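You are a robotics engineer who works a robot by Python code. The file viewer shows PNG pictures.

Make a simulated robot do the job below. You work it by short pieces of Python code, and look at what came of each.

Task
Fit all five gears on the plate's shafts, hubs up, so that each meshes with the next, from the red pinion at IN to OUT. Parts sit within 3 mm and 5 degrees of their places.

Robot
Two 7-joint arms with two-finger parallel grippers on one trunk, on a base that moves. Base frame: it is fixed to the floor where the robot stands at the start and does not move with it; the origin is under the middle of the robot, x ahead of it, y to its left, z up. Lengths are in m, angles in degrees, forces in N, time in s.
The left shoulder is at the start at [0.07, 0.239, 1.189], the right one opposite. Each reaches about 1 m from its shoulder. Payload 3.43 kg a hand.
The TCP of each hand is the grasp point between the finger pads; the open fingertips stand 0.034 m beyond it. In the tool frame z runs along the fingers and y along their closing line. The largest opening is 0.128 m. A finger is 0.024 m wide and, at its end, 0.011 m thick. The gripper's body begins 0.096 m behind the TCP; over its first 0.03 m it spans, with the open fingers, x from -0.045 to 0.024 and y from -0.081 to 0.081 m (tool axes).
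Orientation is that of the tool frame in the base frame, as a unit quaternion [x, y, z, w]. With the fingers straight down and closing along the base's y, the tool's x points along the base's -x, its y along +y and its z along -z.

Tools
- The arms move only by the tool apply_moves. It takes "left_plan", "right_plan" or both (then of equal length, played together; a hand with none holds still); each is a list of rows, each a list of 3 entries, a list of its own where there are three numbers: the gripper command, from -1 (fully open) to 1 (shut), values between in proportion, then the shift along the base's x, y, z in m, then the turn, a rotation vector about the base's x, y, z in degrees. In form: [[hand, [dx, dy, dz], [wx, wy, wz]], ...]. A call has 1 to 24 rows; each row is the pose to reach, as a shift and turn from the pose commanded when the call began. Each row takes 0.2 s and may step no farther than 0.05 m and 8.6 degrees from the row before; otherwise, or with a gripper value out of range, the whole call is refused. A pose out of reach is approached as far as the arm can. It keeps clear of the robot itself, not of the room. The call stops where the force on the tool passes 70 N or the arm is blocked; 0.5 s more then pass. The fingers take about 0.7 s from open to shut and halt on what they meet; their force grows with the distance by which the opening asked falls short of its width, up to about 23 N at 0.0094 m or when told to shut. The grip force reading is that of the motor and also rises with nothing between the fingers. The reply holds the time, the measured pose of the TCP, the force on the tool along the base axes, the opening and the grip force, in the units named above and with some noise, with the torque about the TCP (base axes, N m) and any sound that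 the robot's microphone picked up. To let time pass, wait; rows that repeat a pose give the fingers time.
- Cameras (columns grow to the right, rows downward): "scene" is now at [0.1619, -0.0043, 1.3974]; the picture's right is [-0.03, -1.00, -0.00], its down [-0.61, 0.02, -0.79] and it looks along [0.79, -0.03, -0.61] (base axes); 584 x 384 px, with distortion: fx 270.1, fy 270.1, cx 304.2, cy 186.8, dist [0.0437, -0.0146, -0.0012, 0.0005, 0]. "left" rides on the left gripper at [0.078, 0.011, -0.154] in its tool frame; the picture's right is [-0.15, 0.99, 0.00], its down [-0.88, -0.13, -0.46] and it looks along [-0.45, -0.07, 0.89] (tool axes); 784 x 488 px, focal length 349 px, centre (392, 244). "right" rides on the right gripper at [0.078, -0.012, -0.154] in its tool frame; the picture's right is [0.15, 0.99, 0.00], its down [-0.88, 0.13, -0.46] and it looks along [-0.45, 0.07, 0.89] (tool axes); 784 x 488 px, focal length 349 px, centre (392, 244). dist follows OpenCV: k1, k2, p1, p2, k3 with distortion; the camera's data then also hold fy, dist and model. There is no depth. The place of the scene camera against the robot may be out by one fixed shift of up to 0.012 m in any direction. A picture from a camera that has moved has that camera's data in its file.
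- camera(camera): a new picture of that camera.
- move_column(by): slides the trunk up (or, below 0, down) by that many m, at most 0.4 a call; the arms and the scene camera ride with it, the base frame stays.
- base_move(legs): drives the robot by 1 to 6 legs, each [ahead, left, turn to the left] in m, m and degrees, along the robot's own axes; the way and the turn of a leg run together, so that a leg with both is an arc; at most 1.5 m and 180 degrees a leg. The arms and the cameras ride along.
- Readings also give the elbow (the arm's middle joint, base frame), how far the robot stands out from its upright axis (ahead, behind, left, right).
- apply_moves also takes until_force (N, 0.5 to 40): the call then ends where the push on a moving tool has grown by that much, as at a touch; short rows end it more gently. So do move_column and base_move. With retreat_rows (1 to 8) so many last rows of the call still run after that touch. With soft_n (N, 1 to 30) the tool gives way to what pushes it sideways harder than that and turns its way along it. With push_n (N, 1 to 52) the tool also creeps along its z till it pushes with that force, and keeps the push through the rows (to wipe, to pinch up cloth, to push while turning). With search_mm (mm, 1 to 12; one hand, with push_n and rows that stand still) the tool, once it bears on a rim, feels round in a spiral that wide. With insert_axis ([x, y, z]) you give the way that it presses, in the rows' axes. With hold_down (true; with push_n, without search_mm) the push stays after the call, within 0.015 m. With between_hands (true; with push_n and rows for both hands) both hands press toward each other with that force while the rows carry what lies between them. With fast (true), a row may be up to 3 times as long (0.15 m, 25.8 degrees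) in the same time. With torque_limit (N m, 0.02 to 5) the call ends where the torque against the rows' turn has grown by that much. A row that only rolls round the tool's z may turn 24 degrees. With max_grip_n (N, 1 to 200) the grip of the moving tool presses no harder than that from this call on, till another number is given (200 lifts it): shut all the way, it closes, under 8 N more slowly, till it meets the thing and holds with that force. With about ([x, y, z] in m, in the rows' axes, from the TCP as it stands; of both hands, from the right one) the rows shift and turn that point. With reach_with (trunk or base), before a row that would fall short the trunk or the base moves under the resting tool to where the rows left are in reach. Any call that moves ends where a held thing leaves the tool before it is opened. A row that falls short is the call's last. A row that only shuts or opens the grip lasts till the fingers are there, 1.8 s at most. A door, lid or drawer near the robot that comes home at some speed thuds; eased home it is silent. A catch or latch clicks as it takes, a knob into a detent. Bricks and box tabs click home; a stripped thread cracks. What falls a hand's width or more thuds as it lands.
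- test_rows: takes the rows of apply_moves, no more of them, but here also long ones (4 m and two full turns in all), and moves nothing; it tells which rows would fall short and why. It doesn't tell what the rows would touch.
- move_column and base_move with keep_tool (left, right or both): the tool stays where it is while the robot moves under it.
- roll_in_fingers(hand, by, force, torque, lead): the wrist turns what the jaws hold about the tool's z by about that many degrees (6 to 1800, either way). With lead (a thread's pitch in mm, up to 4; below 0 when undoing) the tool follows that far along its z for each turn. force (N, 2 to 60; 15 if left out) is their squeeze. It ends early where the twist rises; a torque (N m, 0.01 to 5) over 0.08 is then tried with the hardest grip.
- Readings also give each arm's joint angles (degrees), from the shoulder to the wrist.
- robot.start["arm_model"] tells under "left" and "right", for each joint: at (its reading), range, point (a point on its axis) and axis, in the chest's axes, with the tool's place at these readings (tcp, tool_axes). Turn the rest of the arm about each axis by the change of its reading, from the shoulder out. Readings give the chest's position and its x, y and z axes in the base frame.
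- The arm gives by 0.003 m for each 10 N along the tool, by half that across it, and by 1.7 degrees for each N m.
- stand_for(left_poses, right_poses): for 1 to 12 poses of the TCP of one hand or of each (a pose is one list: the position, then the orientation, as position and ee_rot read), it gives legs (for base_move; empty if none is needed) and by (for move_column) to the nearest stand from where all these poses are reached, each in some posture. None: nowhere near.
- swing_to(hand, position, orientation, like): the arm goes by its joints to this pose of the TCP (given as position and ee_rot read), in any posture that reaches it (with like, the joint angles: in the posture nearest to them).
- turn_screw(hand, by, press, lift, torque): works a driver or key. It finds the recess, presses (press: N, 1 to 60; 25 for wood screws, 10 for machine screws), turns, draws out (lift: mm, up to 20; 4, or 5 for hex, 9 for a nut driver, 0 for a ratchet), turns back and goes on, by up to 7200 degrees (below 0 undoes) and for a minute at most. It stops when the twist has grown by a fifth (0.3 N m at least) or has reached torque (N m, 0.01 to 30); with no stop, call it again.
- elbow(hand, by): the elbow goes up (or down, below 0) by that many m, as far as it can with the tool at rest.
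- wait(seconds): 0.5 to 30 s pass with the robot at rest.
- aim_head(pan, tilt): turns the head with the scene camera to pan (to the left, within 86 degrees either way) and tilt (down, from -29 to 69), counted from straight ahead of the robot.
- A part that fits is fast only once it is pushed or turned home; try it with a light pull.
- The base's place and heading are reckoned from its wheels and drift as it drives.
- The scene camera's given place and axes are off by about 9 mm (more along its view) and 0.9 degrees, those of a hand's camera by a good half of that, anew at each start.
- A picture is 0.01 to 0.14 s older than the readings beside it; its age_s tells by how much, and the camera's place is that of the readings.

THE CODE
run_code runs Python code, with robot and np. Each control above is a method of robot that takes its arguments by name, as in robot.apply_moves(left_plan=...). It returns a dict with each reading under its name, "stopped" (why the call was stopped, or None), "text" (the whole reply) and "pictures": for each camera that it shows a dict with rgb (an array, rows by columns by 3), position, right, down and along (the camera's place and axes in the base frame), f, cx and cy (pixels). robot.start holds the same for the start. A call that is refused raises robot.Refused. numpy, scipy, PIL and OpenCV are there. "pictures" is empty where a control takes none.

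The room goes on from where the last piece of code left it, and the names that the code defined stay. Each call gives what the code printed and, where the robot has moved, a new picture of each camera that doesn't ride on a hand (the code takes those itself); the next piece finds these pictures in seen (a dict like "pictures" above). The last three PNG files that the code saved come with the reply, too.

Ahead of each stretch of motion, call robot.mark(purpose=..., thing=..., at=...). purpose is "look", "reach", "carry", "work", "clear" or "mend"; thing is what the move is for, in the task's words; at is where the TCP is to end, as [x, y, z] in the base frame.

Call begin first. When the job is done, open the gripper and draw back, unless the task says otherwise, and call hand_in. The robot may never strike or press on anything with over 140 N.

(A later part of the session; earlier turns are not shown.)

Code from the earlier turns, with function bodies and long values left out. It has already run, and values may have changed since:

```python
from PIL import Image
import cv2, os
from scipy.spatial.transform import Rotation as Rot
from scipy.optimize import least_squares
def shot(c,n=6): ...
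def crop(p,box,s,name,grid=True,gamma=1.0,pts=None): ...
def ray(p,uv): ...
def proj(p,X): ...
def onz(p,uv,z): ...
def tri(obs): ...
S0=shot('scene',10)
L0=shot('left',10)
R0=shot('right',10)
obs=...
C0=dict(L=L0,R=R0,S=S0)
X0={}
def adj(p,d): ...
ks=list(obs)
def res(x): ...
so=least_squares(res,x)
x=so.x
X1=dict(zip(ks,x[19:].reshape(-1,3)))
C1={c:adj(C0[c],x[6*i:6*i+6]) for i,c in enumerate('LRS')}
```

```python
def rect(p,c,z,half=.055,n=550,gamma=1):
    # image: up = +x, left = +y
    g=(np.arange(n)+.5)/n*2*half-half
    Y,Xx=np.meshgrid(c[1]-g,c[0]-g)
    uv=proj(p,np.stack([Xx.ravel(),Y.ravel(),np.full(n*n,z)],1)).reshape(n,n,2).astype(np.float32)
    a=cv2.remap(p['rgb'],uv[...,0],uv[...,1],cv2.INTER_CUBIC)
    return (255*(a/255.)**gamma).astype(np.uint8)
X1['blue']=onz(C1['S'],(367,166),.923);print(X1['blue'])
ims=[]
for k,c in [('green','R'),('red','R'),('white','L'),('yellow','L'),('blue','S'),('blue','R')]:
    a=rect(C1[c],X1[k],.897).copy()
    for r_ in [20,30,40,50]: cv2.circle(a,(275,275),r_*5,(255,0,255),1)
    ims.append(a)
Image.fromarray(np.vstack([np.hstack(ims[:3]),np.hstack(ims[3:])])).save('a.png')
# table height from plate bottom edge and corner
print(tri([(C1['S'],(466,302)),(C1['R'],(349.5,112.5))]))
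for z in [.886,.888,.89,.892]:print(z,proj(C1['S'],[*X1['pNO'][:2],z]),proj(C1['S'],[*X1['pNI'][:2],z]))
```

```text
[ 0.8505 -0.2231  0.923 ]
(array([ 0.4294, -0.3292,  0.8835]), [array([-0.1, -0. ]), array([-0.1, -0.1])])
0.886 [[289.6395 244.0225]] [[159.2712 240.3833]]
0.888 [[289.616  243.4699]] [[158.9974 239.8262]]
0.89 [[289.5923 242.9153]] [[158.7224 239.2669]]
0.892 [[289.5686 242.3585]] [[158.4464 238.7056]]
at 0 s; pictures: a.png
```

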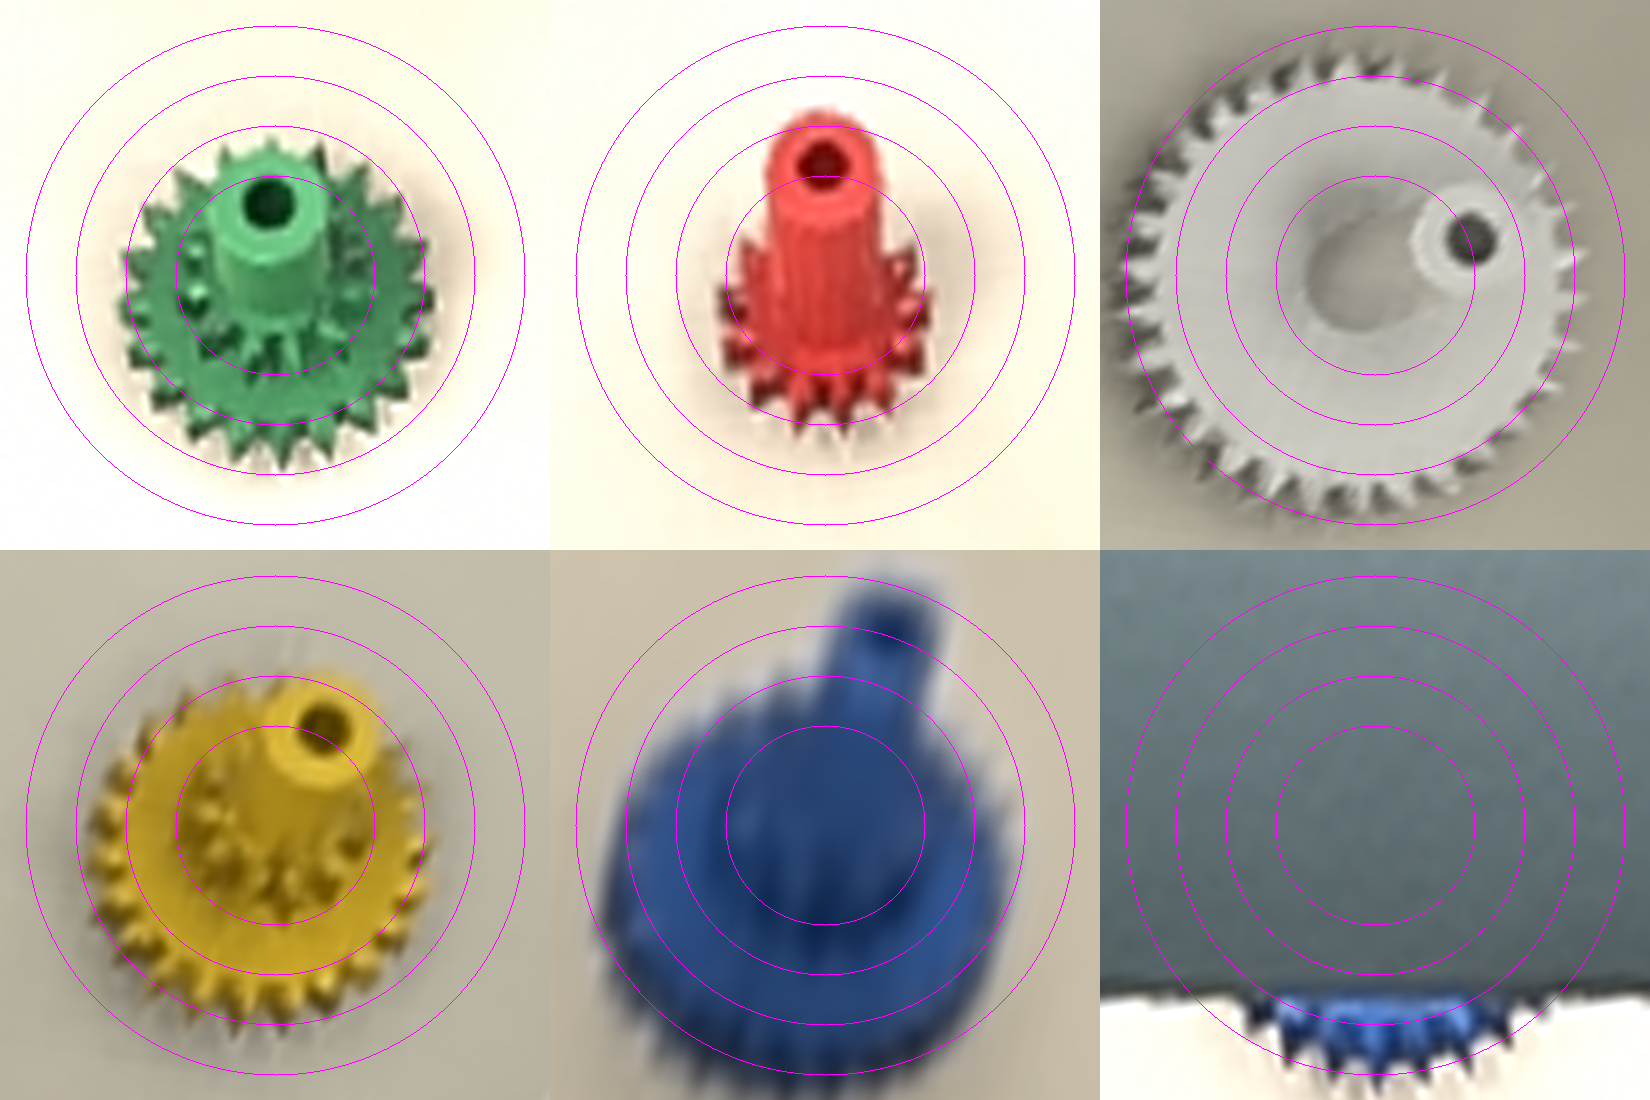

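```python
def qyaw(a): return (Rot.from_euler('z',a,degrees=True)*Rot.from_quat([0,1,0,0])).as_quat()
for yg,ys in [(0,0),(0,20),(15,30),(20,45)]:
    poses=[[*X1[k][:2],.943,*qyaw(yg)] for k in ['red','green','blue','yellow','white']]+[[*X1[k][:2],z,*qyaw(ys)] for k,z in [('s1',.96),('s1',1.06),('s5',1.0),('s5',1.08)]]+[[*X1[k][:2],1.05,*qyaw(yg)] for k in ['blue','yellow']]
    r=robot.stand_for(right_poses=[list(map(float,p)) for p in poses]);print(yg,ys,r['text'])
crop(R0,(330,0,784,230),3,'a.png')
crop(S0,(0,0,584,384),3,'b.png',gamma=.7)
for uv in [(455,45),(540,52),(600,5),(432,3)]: print(onz(C1['R'],uv,.15),onz(C1['R'],uv,.05))
for uv in [(0,287),(466,302),(398,150),(122,144)]: print(onz(C1['S'],uv,.885))
```

```text
0 0 legs: [[0.225, 0.075, 0.0]]
by: 0.0
0 20 legs: [[0.225, 0.075, 0.0]]
by: 0.0
15 30 legs: [[0.225, 0.075, 0.0]]
by: 0.0
20 45 legs: [[0.225, 0.075, 0.0]]
by: 0.0
[ 0.2892 -0.1054  0.15  ] [ 0.2823 -0.0902  0.05  ]
[0.2699 0.1506 0.15  ] [0.2614 0.1873 0.05  ]
[0.1324 0.2801 0.15  ] [0.1123 0.3277 0.05  ]
[ 0.1977 -0.1933  0.15  ] [ 0.1831 -0.1855  0.05  ]
[0.4935 0.5946 0.885 ]
[ 0.4285 -0.3283  0.885 ]
[ 1.0064 -0.3762  0.885 ]
[1.0743 0.6352 0.885 ]
at 0 s; pictures: scene, a.png, b.png
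```

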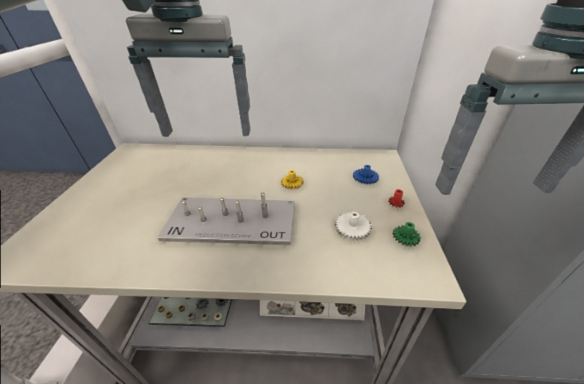

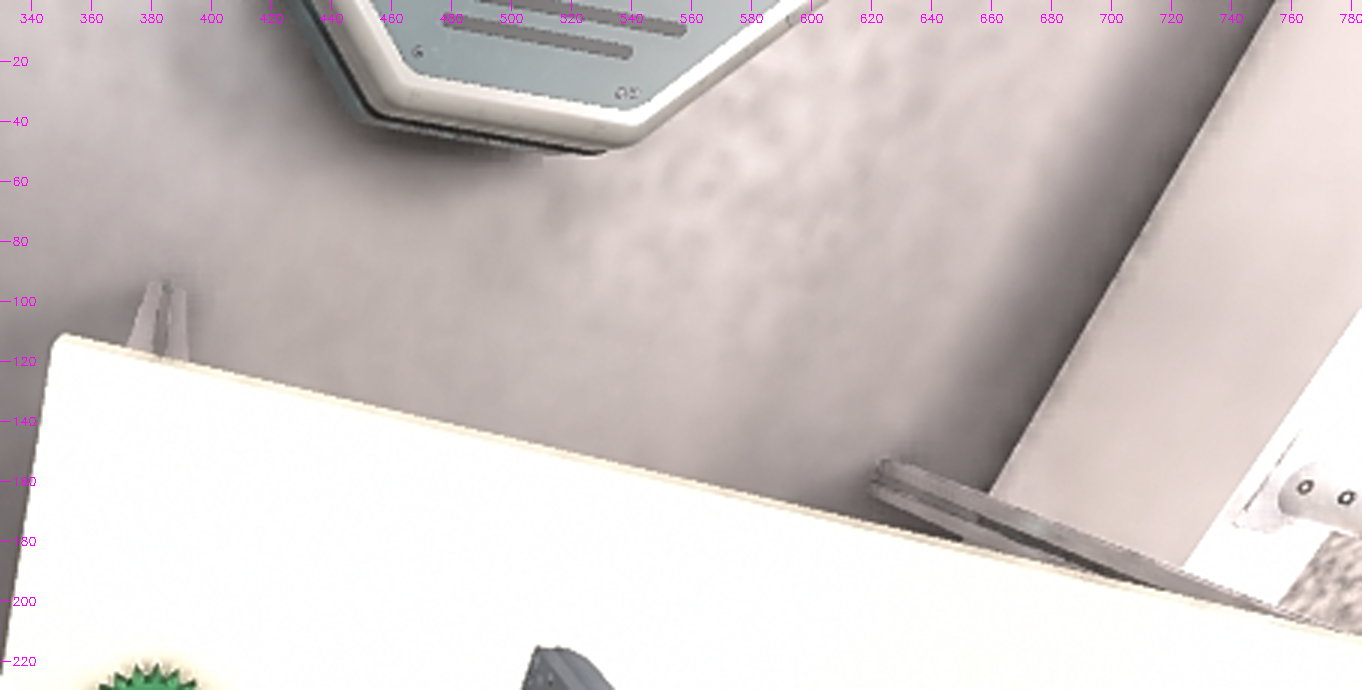

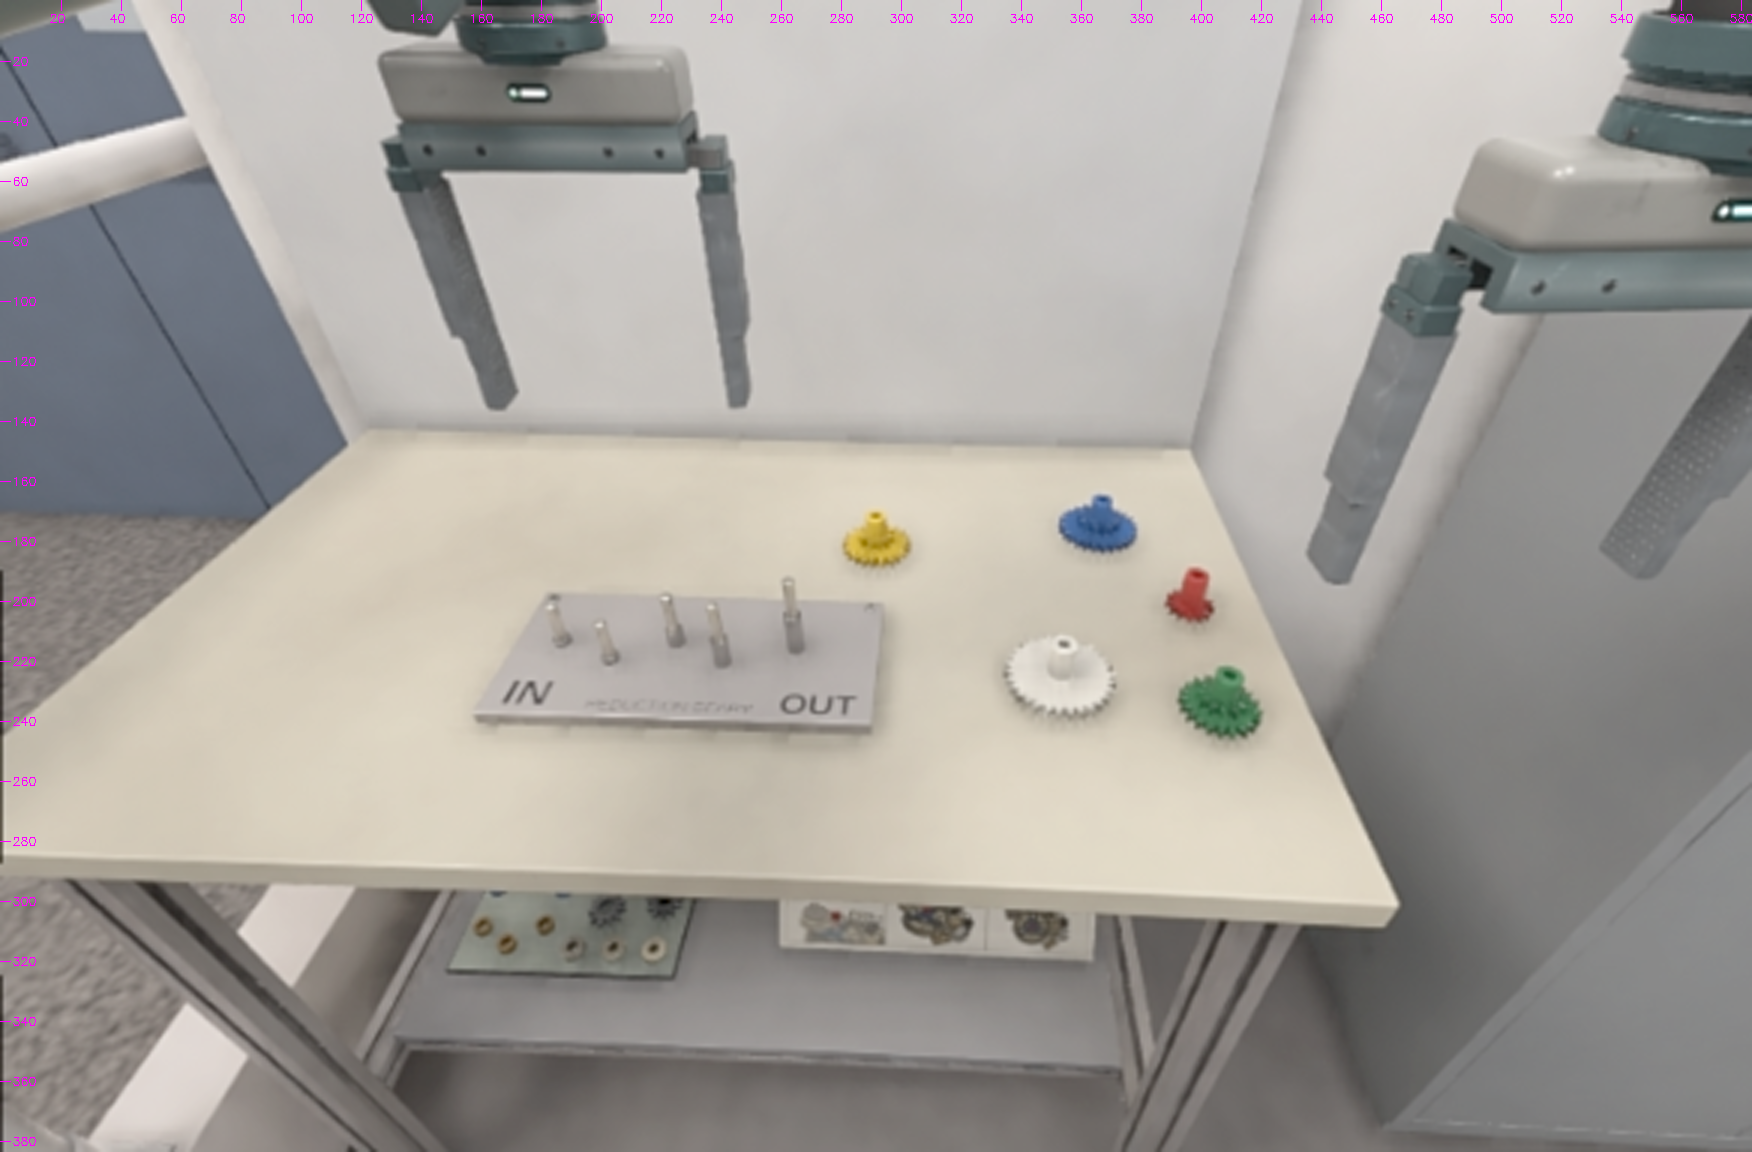

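```python
S=C1['S'];R=C1['R']
print('legs',onz(R,(385,95),0),onz(R,(624,157),0))
print('curb floor',onz(R,(660,165),0),onz(R,(755,0),0))
for z in [.1,.2,.3,.4]:print('curb top',z,onz(R,(725,188),z),onz(R,(784,105),z),onz(R,(760,165),z),onz(S,(118,296),z),onz(S,(63,383),z))
def ony(p,uv,y):
    d=ray(p,uv); return p['position']+d*(y-p['position'][1])/d[1]
for y in [.65,.7,.75]:print('rail',ony(S,(65,48),y),ony(S,(0,65),y-.01))
print('cab',onz(S,(463,376),0),onz(S,(584,381),0),onz(S,(432,315),0),onz(R,(272,232),0))
print('cab R',[onz(R,(270,108),z) for z in [0]], onz(R,(0,47),0))
for z in [.2,.3,.4]: print('shelf',onz(S,(135,347),z),onz(S,(373,357),z))
print(robot.test_rows(left_plan=[[-1,[-.28,.2,0],[0,0,0]]])['text'])
```

```text
legs [ 0.4655 -0.2929  0.    ] [0.5492 0.6435 0.    ]
curb floor [0.5581 0.7956 0.    ] [0.0173 0.8354 0.    ]
curb top 0.1 [0.5896 0.9956 0.1   ] [0.2956 1.0253 0.1   ] [0.492 1.071 0.1  ] [0.9372 0.8997 0.1   ] [0.5733 0.9294 0.1   ]
curb top 0.2 [0.572  0.8923 0.2   ] [0.3017 0.9195 0.2   ] [0.4823 0.9615 0.2   ] [0.8769 0.83   0.2   ] [0.5412 0.8574 0.2   ]
curb top 0.3 [0.5544 0.7889 0.3   ] [0.3078 0.8138 0.3   ] [0.4726 0.8521 0.3   ] [0.8167 0.7603 0.3   ] [0.5091 0.7854 0.3   ]
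curb top 0.4 [0.5368 0.6855 0.4   ] [0.3139 0.708  0.4   ] [0.4628 0.7426 0.4   ] [0.7564 0.6906 0.4   ] [0.477  0.7134 0.4   ]
rail [1.0518 0.65   1.2069] [0.8256 0.64   1.219 ]
rail [1.1204 0.7    1.1927] [0.8776 0.69   1.2055]
rail [1.1889 0.75   1.1786] [0.9297 0.74   1.1921]
cab [ 0.5685 -0.7146  0.    ] [ 0.5366 -1.2228  0.    ] [ 0.8345 -0.6911 -0.    ] [ 1.0646 -0.6929  0.    ]
cab R [array([ 0.5683, -0.6957,  0.    ])] [ 0.5063 -1.5838  0.    ]
shelf [0.6525 0.6533 0.2   ] [ 0.58   -0.2924  0.2   ]
shelf [0.6111 0.5984 0.3   ] [ 0.5447 -0.2679  0.3   ]
shelf [0.5696 0.5435 0.4   ] [ 0.5093 -0.2434  0.4   ]
every row is in reach
at 0 s; pictures: scene
```

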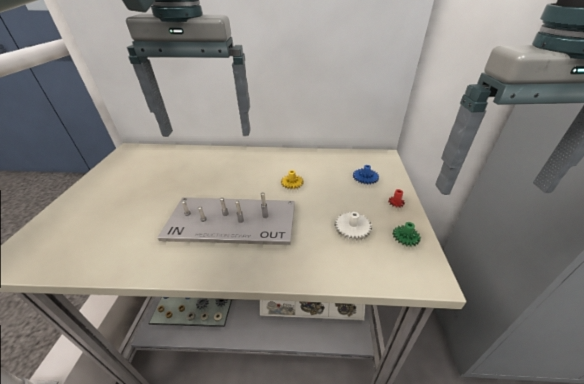

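```python
robot.mark(purpose='reach',thing='red pinion',at=[0.655,-0.20,1.187])
r=robot.base_move(legs=[[0.21,0.075,0]]);print(r['text'])
last=r
S1=shot('scene',8);L1=shot('left',8);R1=shot('right',8)
crop(L1,(0,0,784,488),2,'a.png');crop(R1,(0,0,784,488),2,'b.png',gamma=1.5)
print(robot.camera(camera='right').keys())
```

```text
clock: 2.6
left_position: [0.807, 0.2308, 1.2003]
left_ee_rot: [0.002, 1.0, 0.001, -0.001]
left_wrist_force: [-0.4, 0.4, -1.4]
left_torque: [0.01, 0.0, -0.03]
left_width: 0.128
left_finger_force: 0.1
left_joint angles: [114.5, 31.0, -88.7, 90.2, 111.4, -103.4, 62.0]
left_elbow: [0.6247, 0.506, 1.3498]
right_position: [0.6479, -0.2037, 1.1891]
right_ee_rot: [0.001, 1.0, 0.001, -0.001]
right_wrist_force: [0.5, -1.3, 0.9]
right_torque: [-0.03, -0.01, 0.03]
right_width: 0.1278
right_finger_force: 0.2
right_joint angles: [103.2, 51.9, -64.5, 121.2, -62.3, 115.1, -102.6]
right_elbow: [0.5495, -0.4845, 1.2663]
trunk travel left (down, up): [-0.669, 0.271]
robot x, y, heading: [0.205, 0.073, -0.2]
stands out: [0.656, 0.299, 0.504, 0.639]
chest position: [0.2087, 0.0719, 1.1885]
chest axes: [[1.0, -0.0038, -0.0036], [0.0038, 1.0, 0.0006], [0.0036, -0.0006, 1.0]]
head pan, tilt: [-1.9, 37.4]
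dict_keys(['stopped', 'text', 'taken', 'pictures'])
at 3 s; pictures: scene, a.png, b.png
```

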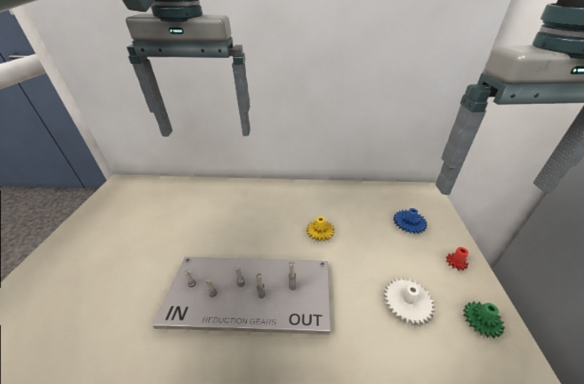

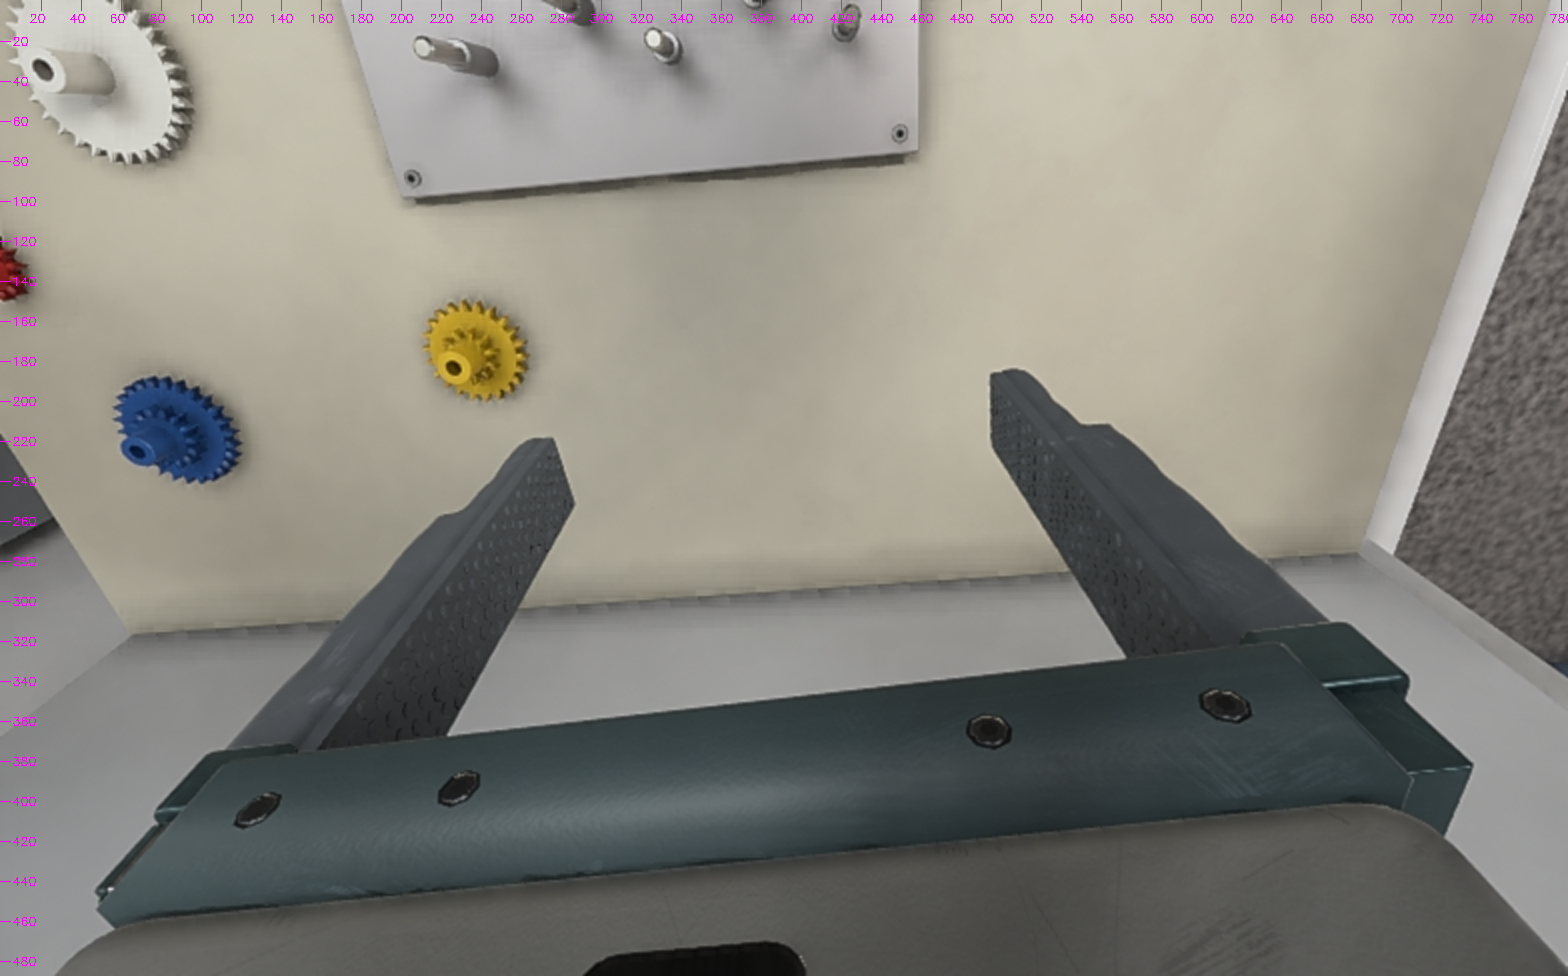

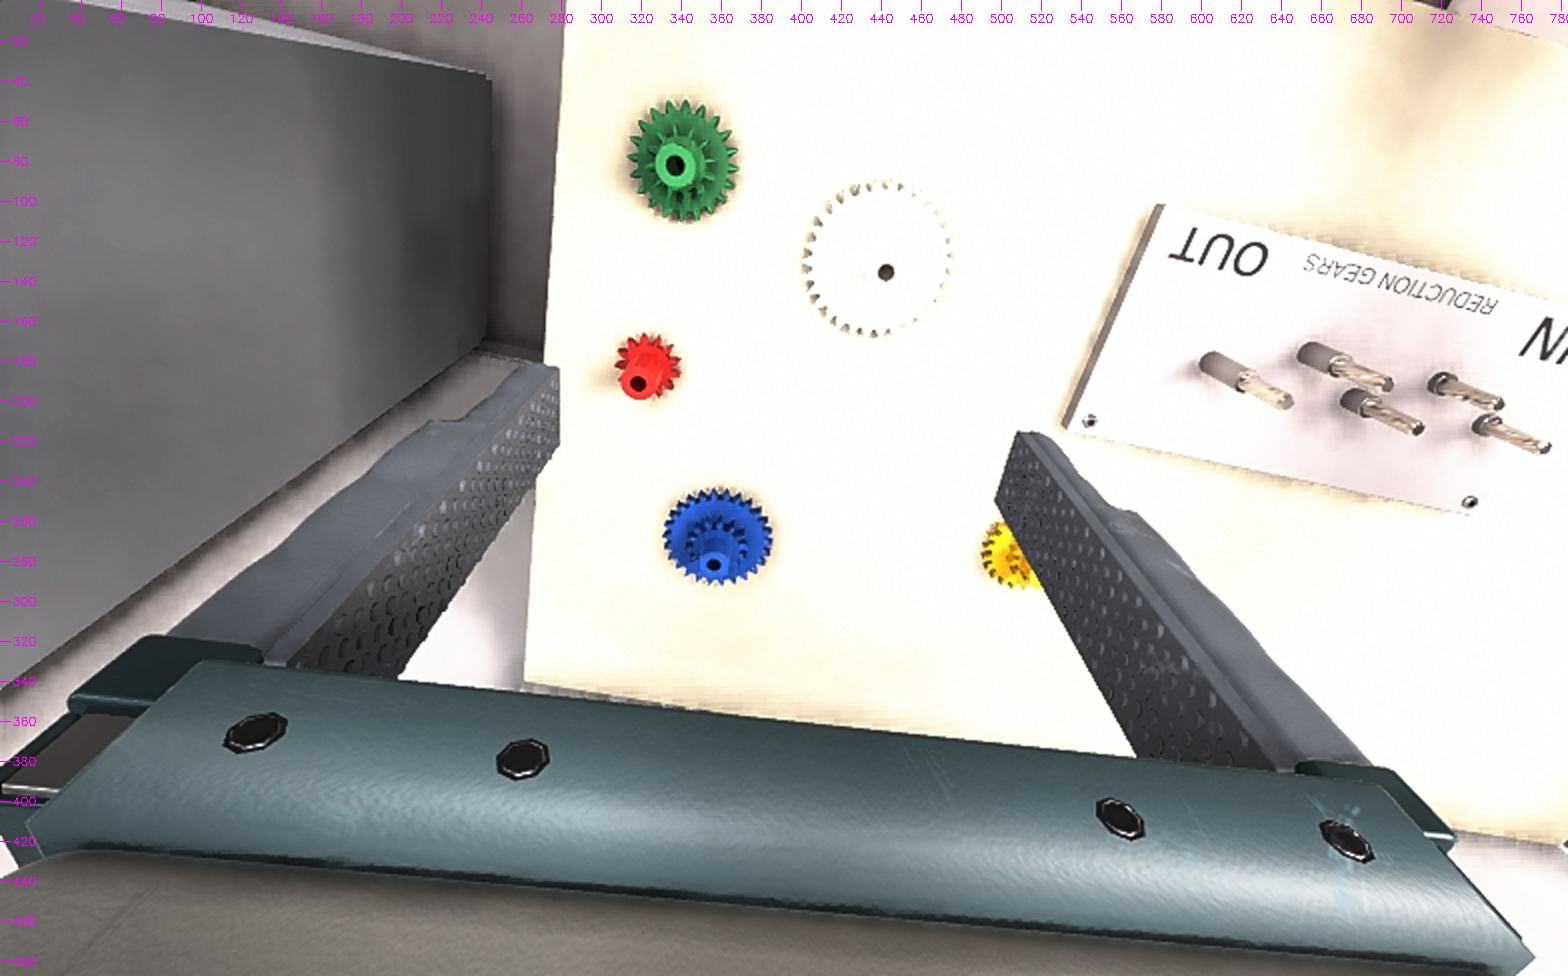

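```python
crop(R1,(525,95,784,265),6,'a.png',gamma=2)
crop(S1,(145,248,340,340),8,'b.png')
crop(L1,(190,0,470,105),6,'c.png')
def darkc(p,uv,rad):
    # centroid of a dark bore
    a=p['rgb'].astype(float).max(2);u,v=uv
    for _ in range(3):
        yy,xx=np.mgrid[0:a.shape[0],0:a.shape[1]];d=np.hypot(xx-u,yy-v)
        m=d<rad;lo=np.percentile(a[m],8);hi=np.median(a[(d<rad)&(d>rad-1.2)])
        w=np.clip(((hi-a)/(hi-lo)-.25)/.5,0,1)*m
        u,v=(w*xx).sum()/w.sum(),(w*yy).sum()/w.sum()
    return round(u,2),round(v,2)
for n,p,uv,rad in [('gR',R1,(337,82),8),('wR',R1,(442.5,136),7),('rR',R1,(319,191.5),6),('bR',R1,(356.5,282),5),('wL',L1,(21,34),8),('yL',L1,(226.5,184),6),('bL',L1,(68,225),5.5),('yS',S1,(321,219.5),3),('bS',S1,(413,210),3),('rS',S1,(462,249),3),('wS',S1,(413.5,290),4),('gS',S1,(491,309),4)]:print(n,darkc(p,uv,rad))
```

```text
gR (np.float64(337.17), np.float64(82.35))
wR (np.float64(442.57), np.float64(135.73))
rR (np.float64(318.68), np.float64(191.45))
bR (np.float64(356.44), np.float64(282.06))
wL (np.float64(21.06), np.float64(34.41))
yL (np.float64(226.34), np.float64(183.56))
bL (np.float64(68.22), np.float64(225.5))
yS (np.float64(320.4), np.float64(218.94))
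bS (np.float64(413.37), np.float64(210.31))
rS (np.float64(462.48), np.float64(250.36))
wS (np.float64(412.59), np.float64(289.36))
gS (np.float64(491.09), np.float64(308.04))
at 3 s; pictures: a.png, b.png, c.png
```

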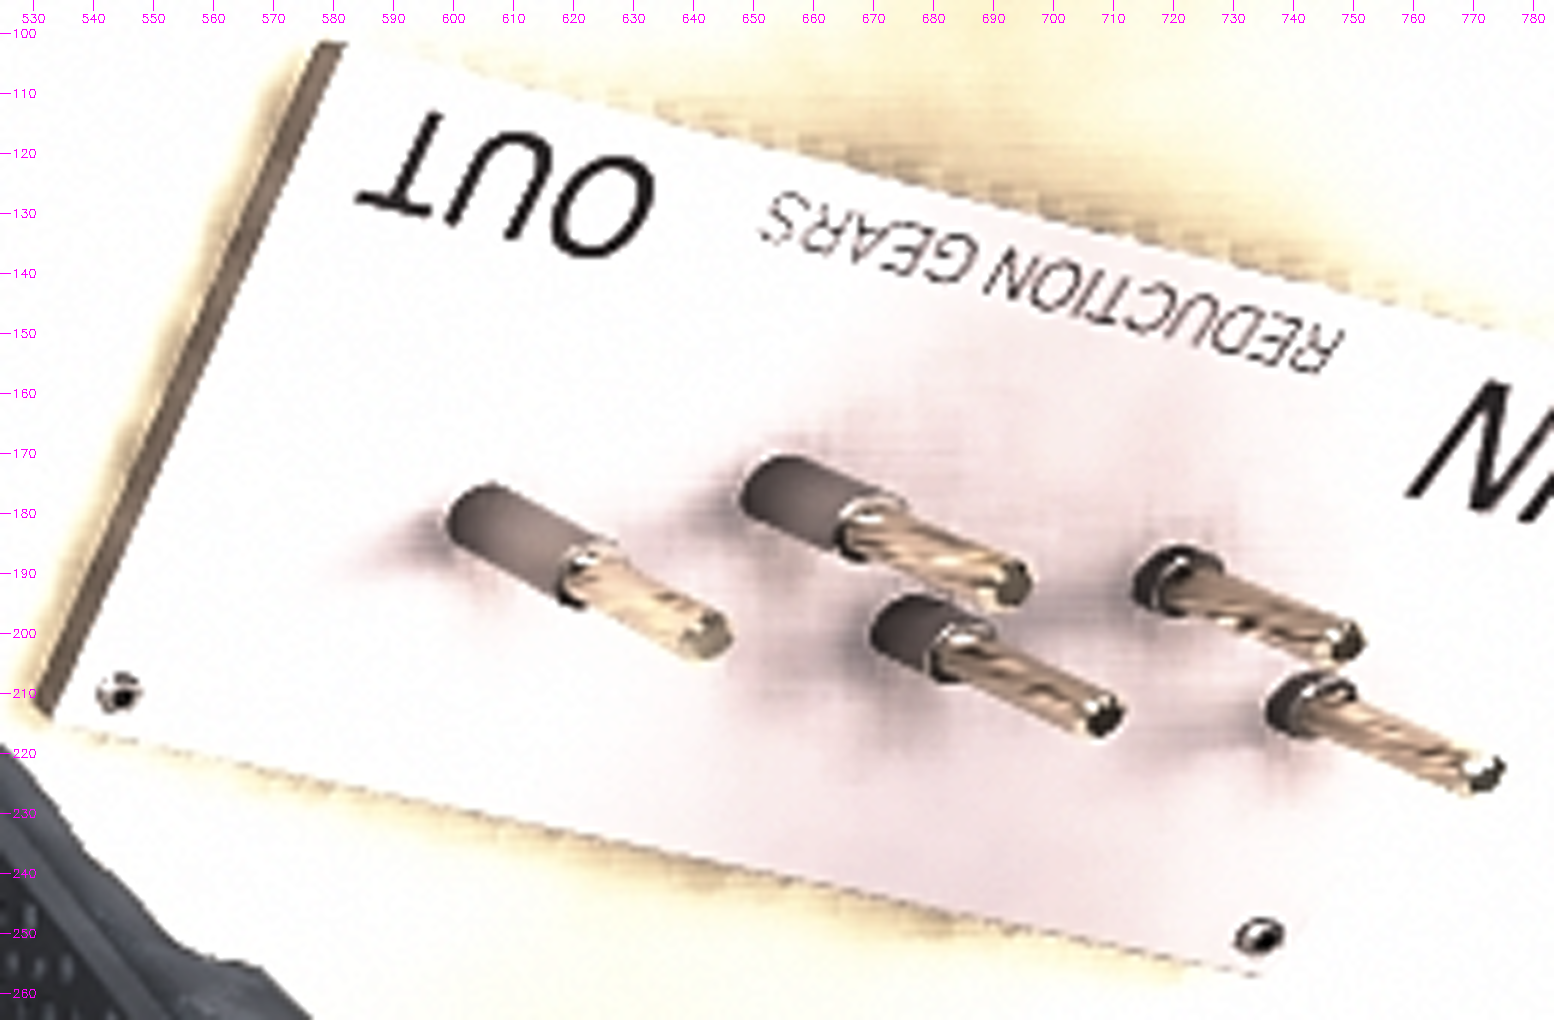

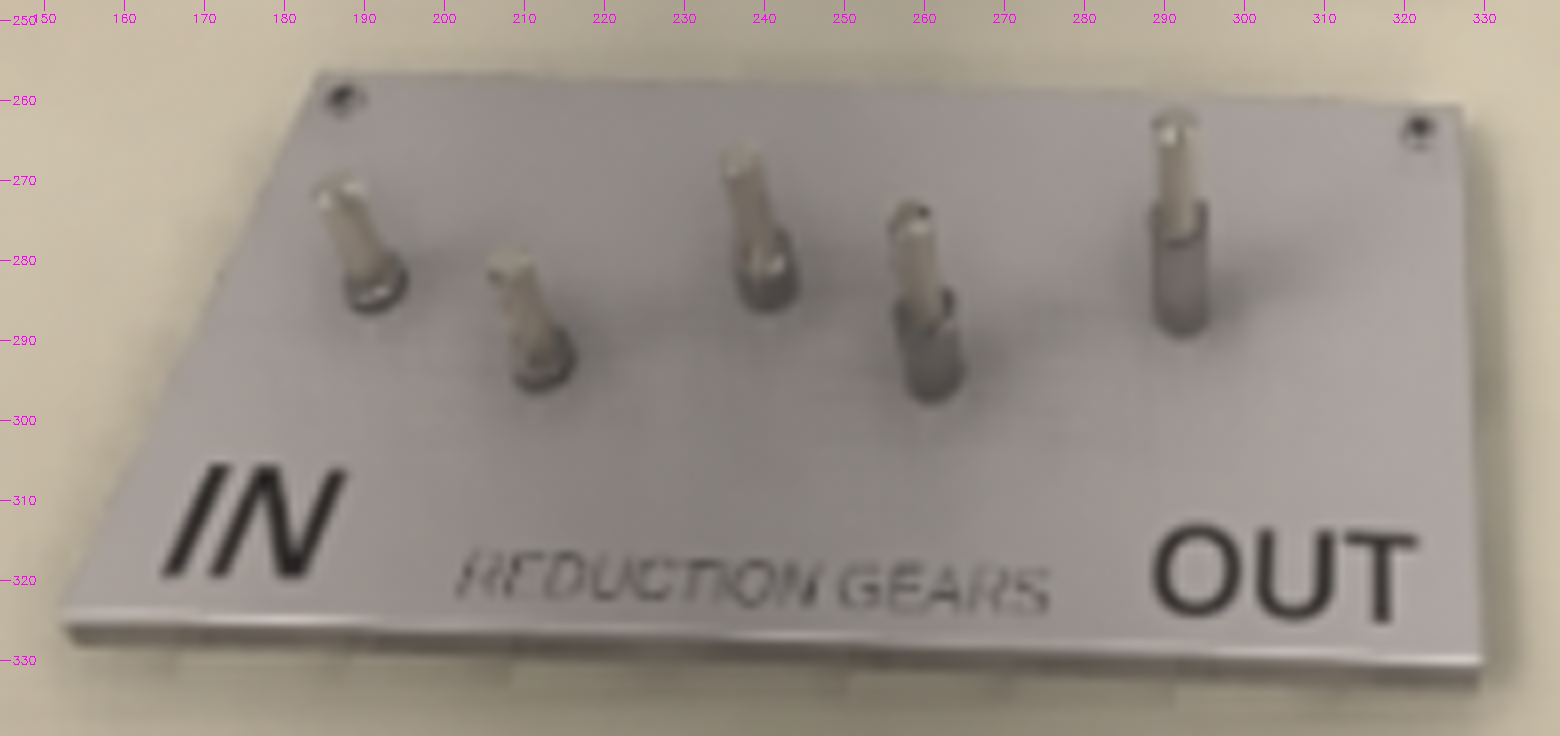

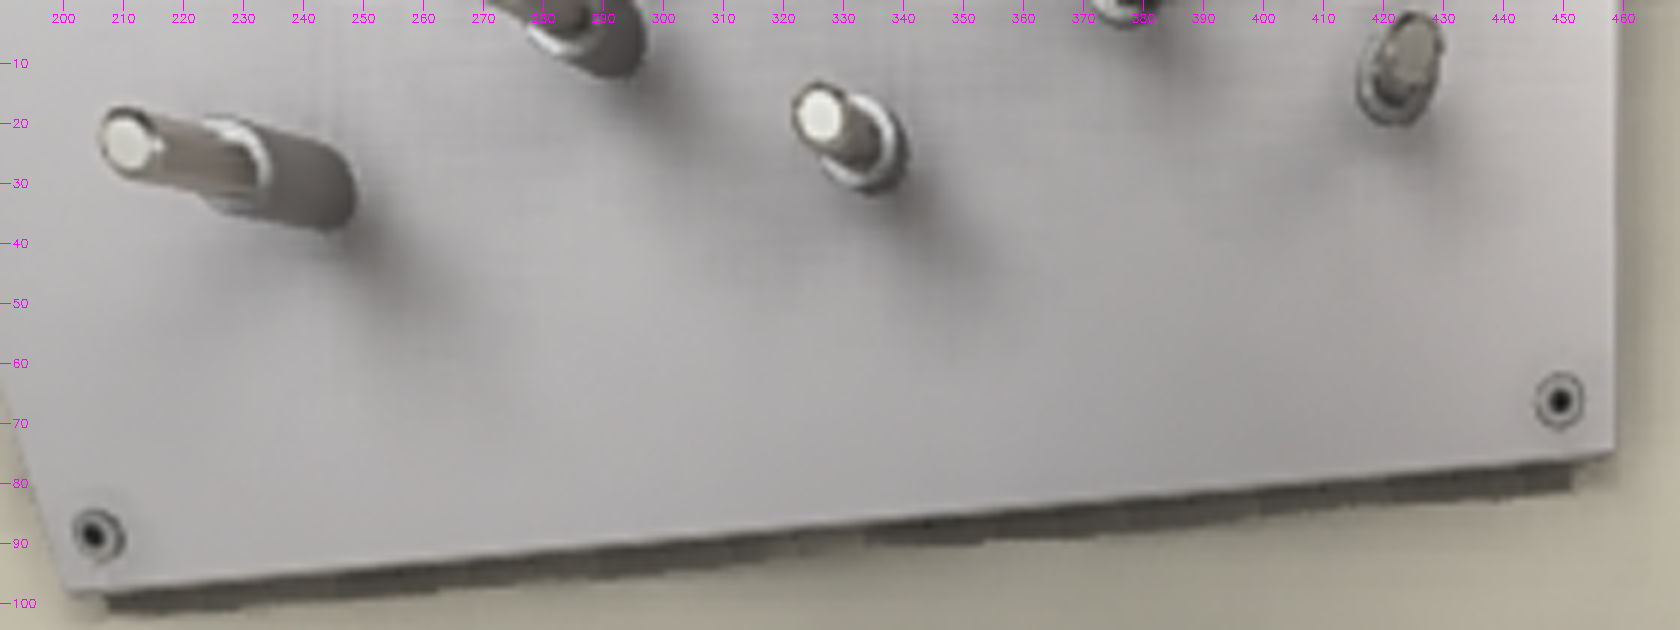

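```python
V={'L0':L0,'R0':R0,'S0':S0,'L1':L1,'R1':R1,'S1':S1}
O={k:{c+'0':uv for c,uv in o.items()} for k,o in obs.items()}
O['blue']={'S0':(367,166)}
def add(v,d):
    for k,uv in d.items():O.setdefault(k,{})[v]=uv
add('R1',dict(green=(337.17,82.35),white=(442.57,135.73),red=(318.68,191.45),blue=(356.44,282.06),s1=(771.8,223.2),s2=(748.7,201.5),s3=(708.4,214),s4=(693.2,191.8),s5=(643,200.4),pNO=(582.2,101.6),pFO=(533,214.6),pFI=(734.5,257),scO=(544.3,210),scI=(734.4,250.5),pO=(624.9,129)))
add('L1',dict(white=(21.06,34.41),yellow=(226.34,183.56),blue=(68.22,225.5),s5=(210.7,23.6),s3=(326.2,19),s1=(425.4,7.3),scO=(205.8,88.9),scI=(449.4,66.3),pFO=(201,98.6),pFI=(458.4,74.6)))
add('S1',dict(yellow=(320.4,218.94),blue=(413.37,210.31),red=(462.48,250.36),white=(412.59,289.36),green=(491.09,308.04),s1=(186.5,271.4),s2=(208.3,280.5),s3=(237,267.7),s4=(258.3,274.8),s5=(291.3,263.3),pNI=(151.8,324.7),pNO=(330,330.4),pFO=(327.4,260.7),pFI=(184.2,256.3),scO=(321.8,263.9),scI=(187.3,260),pO=(294.1,318.8),pIt=(172.2,305.5),pIb=(165.9,319.6)))
def adjc(p,d):
    # d in camera axes
    M=np.stack([p['right'],p['down'],p['along']],1);u,_,vt=np.linalg.svd(M);M=u@vt
    q=dict(p);q['position']=p['position']+M@d[:3];M=M@Rot.from_rotvec(d[3:6]).as_matrix()
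    q['right'],q['down'],q['along']=M.T;return q
def basefix(p,b):
    q=dict(p);R=Rot.from_euler('z',b[2]).as_matrix();q['position']=R@p['position']+[b[0],b[1],0]
    for k in['right','down','along']:q[k]=R@p[k]
    return q
XX=dict(X1)
def BA(verbose=True,extra=None):
    global XX,CC,mount,zpl,zhub
    ks=[k for k in O];vs=list(V);nv=len(vs)
    def un(x):
        m=dict(zip('LRS',x[:18].reshape(3,6)));b=x[18:21];e=x[23:23+6*nv].reshape(-1,6);X=dict(zip(ks,x[23+6*nv:].reshape(-1,3)))
        C={}
        for v,ev in zip(vs,e):
            q=adjc(V[v],m[v[0]]+ev)
            q['cx']=q['cx']-.5;q['cy']=q['cy']-.5
            C[v]=basefix(q,b) if v[1:]=='0' else q
        return m,b,e,X,C
    def res(x):
        m,b,e,X,C=un(x);r=[]
        for v in vs:
            kk=[k for k in ks if v in O[k]]
            if kk:r+=list(((proj(C[v],np.array([X[k] for k in kk]))-np.array([O[k][v] for k in kk]))/.35).ravel())
        for k in ks:
            if k[0]=='p': r.append((X[k][2]-x[21])/.0002)
            if k in['red','green','blue','yellow','white']: r.append((X[k][2]-x[22])/.0003)
        for c,s in zip('LRS',[.55,.55,1.3]): r+=list(m[c][:3]/(.0052*s))+list(m[c][3:]/np.radians(.52*s))
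        r+=list(b/[.004,.004,.005]);r+=list((e/np.array([.0004]*3+[.0012]*3)).ravel())
        if extra: r+=list(extra(m,X,C))
        return np.array(r)
    x=np.r_[np.zeros(21),.898,.923,np.zeros(6*nv),np.ravel([XX[k] for k in ks])]
    so=least_squares(res,x,x_scale=.001,loss='soft_l1',f_scale=2);m,b,e,XX,CC=un(so.x);mount=m;zpl,zhub=so.x[21:23]
    sd=np.sqrt(np.diag(np.linalg.inv(so.jac.T@so.jac)))
    if verbose:
        print('cost',so.cost,len(so.fun)-len(x),m,b,zpl,zhub,'sdR',sd[6:12])
        for k,s in zip(ks,sd[23+6*nv:].reshape(-1,3)):print(k,XX[k],s,{v:tuple(np.round(proj(CC[v],XX[k])[0]-uv,1).tolist()) for v,uv in O[k].items() if np.abs(proj(CC[v],XX[k])[0]-uv).max()>.6})
        print([np.linalg.norm((XX[f's{i}']-XX[f's{i+1}'])[:2]) for i in range(1,5)])
BA()
Rt=Rot.from_quat(last['right_ee_rot']).as_matrix();pt=np.array(last['right_position'])
for p in [R1,CC['R1']]:print(proj(p,np.array([pt+Rt@[x,y,.034] for y in[-.064,.064] for x in[.012,-.012]])))
ims=[]
for k,c in [('green','R1'),('red','R1'),('white','S1'),('yellow','L1'),('blue','L1'),('blue','R1')]:
    a=rect(CC[c],XX[k],zhub-.025,gamma=.8).copy()
    ims.append(a)
Image.fromarray(np.vstack([np.hstack(ims[:3]),np.hstack(ims[3:])])).save('a.png')
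```

```text
cost 58.15737579033586 135 {'L': array([-0.0003, -0.0008, -0.0049, -0.007 , -0.0058,  0.0022]), 'R': array([-0.0009,  0.0019,  0.0036, -0.0094,  0.0007, -0.    ]), 'S': array([-0.0021,  0.0079,  0.0008, -0.0024,  0.0016, -0.0047])} [-0.0012 -0.      0.0006] 0.8977978042979955 0.9267581653024085 sdR [0.0026 0.0024 0.0027 0.0026 0.0025 0.003 ]
green [ 0.6019 -0.2681  0.9267] [0.0025 0.0031 0.0043] {}
white [ 0.64   -0.1444  0.9266] [0.0024 0.0025 0.0043] {}
red [ 0.7275 -0.282   0.9268] [0.0027 0.0032 0.0043] {}
yellow [0.8308 0.0119 0.9268] [0.0029 0.0023 0.0043] {}
s1 [0.6837 0.2836 0.9398] [0.0025 0.003  0.0042] {}
s2 [0.6607 0.2365 0.9402] [0.0025 0.0028 0.0042] {'R0': (0.0, 0.6)}
s3 [0.6796 0.1849 0.9518] [0.0024 0.0025 0.0041] {}
s4 [0.654  0.1412 0.9633] [0.0024 0.0023 0.004 ] {}
s5 [0.669  0.0808 0.975 ] [0.0024 0.0022 0.0039] {}
pNI [0.6057 0.329  0.8976] [0.0026 0.0033 0.0044] {'R0': (2.6, 0.5)}
pNO [0.5833 0.0151 0.8977] [0.0024 0.0022 0.0044] {'L0': (-0.8, 0.5)}
pFO [0.7299 0.0047 0.8977] [0.0025 0.0022 0.0044] {}
pFI [0.7523 0.3191 0.8978] [0.0028 0.0033 0.0044] {'R1': (1.3, 0.2)}
scO [0.7206 0.0167 0.8997] [0.0025 0.0022 0.0044] {}
scI [0.7417 0.309  0.8993] [0.0027 0.0032 0.0045] {}
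pO [0.6053 0.0778 0.8979] [0.0024 0.0022 0.0044] {'S0': (-0.6, 0.3)}
pIt [0.639  0.3065 0.8979] [0.0026 0.0032 0.0044] {}
pIb [0.6135 0.3079 0.8979] [0.0026 0.0032 0.0044] {}
blue [ 0.8542 -0.2232  0.9269] [0.0031 0.003  0.0043] {}
[np.float64(0.05241841390432177), np.float64(0.05493622049488268), np.float64(0.05059052550012306), np.float64(0.06224850489636053)]
[[277.7058 182.6093]
 [277.8383 222.3505]
 [503.7459 214.1309]
 [492.2401 250.6888]]
[[275.7584 174.0991]
 [276.0692 214.9694]
 [506.5444 206.5208]
 [494.5307 243.9721]]
at 3 s; pictures: a.png
```

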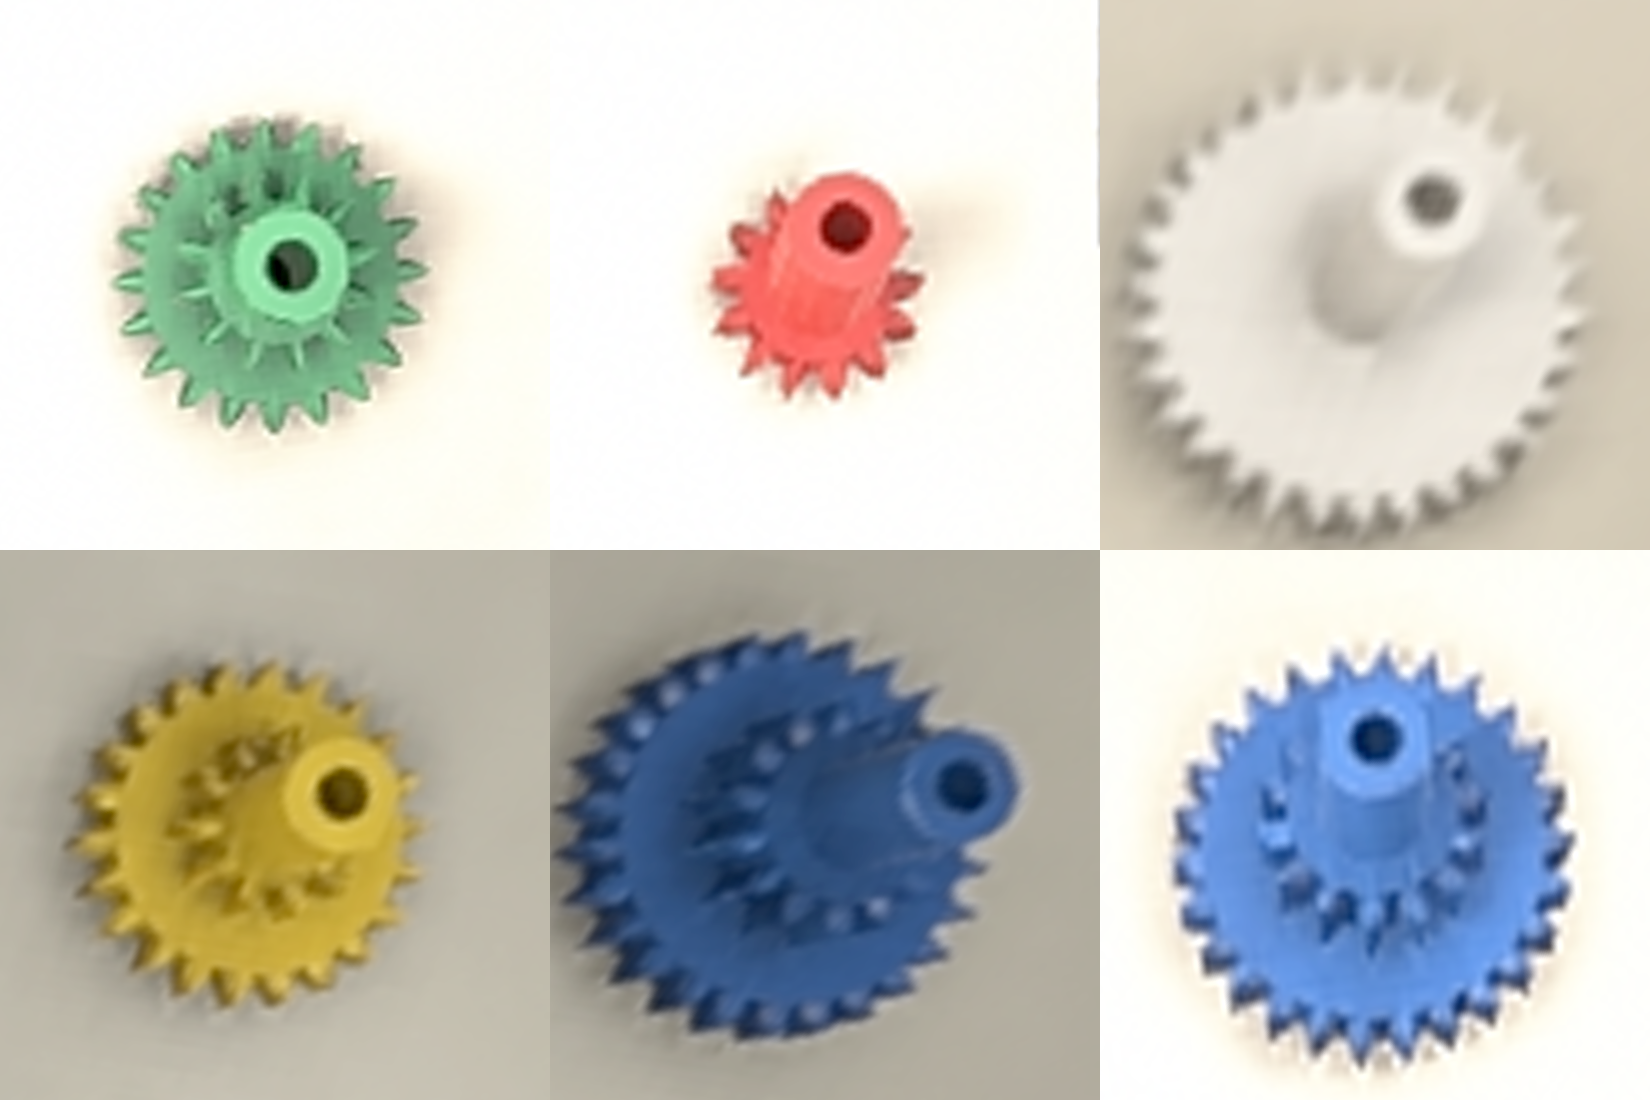

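```python
def polar(p,c,z,r0,r1,n=1440,k=8000):
    th=np.arange(n)/n*2*np.pi;rr=np.arange(r1,r0,-1/k)
    T,Rr=np.meshgrid(th,rr)
    uv=proj(p,np.stack([c[0]+(Rr*np.cos(T)).ravel(),c[1]+(Rr*np.sin(T)).ravel(),np.full(T.size,z)],1)).reshape(*T.shape,2).astype(np.float32)
    return cv2.remap(p['rgb'],uv[...,0],uv[...,1],cv2.INTER_CUBIC),rr
def spec(p,c,z,r0,r1,lo=9,hi=36):
    a,rr=polar(p,c,z,r0,r1);s=a.astype(float).sum(2).mean(0);F=np.fft.rfft(s)/len(s)
    o=np.argsort(-np.abs(F[lo:hi]))[:3]+lo
    return [(int(n),round(abs(F[n]),1).item(),round((-np.degrees(np.angle(F[n]))/n)%(360/n),1).item()) for n in o]
rows=[]
for k,c,ro,ri in [('green','R1',.032,.02),('red','R1',.022,None),('white','R1',.047,None),('white','L0',.047,None),('yellow','L1',.035,.019),('blue','R1',.04,.024),('blue','L1',.04,.024)]:
    print(k,c,spec(CC[c],XX[k],zhub-.032,ro-.005,ro-.001), spec(CC[c],XX[k],zhub-.02,ri-.005,ri-.001,8,20) if ri else '')
    a,rr=polar(CC[c],XX[k],zhub-.032,ro-.009,ro+.005);a=a.copy();a[40,::6]=(255,0,255);rows.append(a)
    if ri:
        a,rr=polar(CC[c],XX[k],zhub-.02,ri-.009,ri+.005);a=a.copy();a[40,::6]=(255,0,255);rows.append(a)
Image.fromarray(np.vstack(rows)).save('a.png')
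```

```text
green R1 [(20, 40.4, 10.9), (19, 18.2, 1.7), (22, 11.6, 4.2)] [(12, 25.7, 14.5), (11, 12.9, 15.8), (13, 11.2, 21.7)]
red R1 [(13, 31.6, 11.9), (14, 28.7, 22.1), (12, 27.5, 15.6)] 
white R1 [(30, 38.2, 1.2), (31, 20.4, 10.4), (29, 14.0, 3.3)] 
white L0 [(30, 52.8, 1.5), (31, 27.4, 4.9), (32, 10.9, 8.3)] 
yellow L1 [(22, 29.0, 10.6), (21, 19.5, 6.7), (23, 11.9, 14.6)] [(12, 17.9, 6.0), (11, 15.9, 28.8), (8, 11.4, 8.1)]
blue R1 [(25, 47.2, 3.4), (24, 30.7, 4.7), (27, 28.3, 2.9)] [(14, 27.6, 23.4), (15, 24.3, 8.6), (12, 10.1, 16.9)]
blue L1 [(24, 19.0, 10.0), (27, 18.7, 0.7), (25, 14.0, 7.3)] [(15, 14.3, 6.3), (14, 10.3, 0.0), (8, 9.8, 36.3)]
at 3 s; pictures: a.png
```

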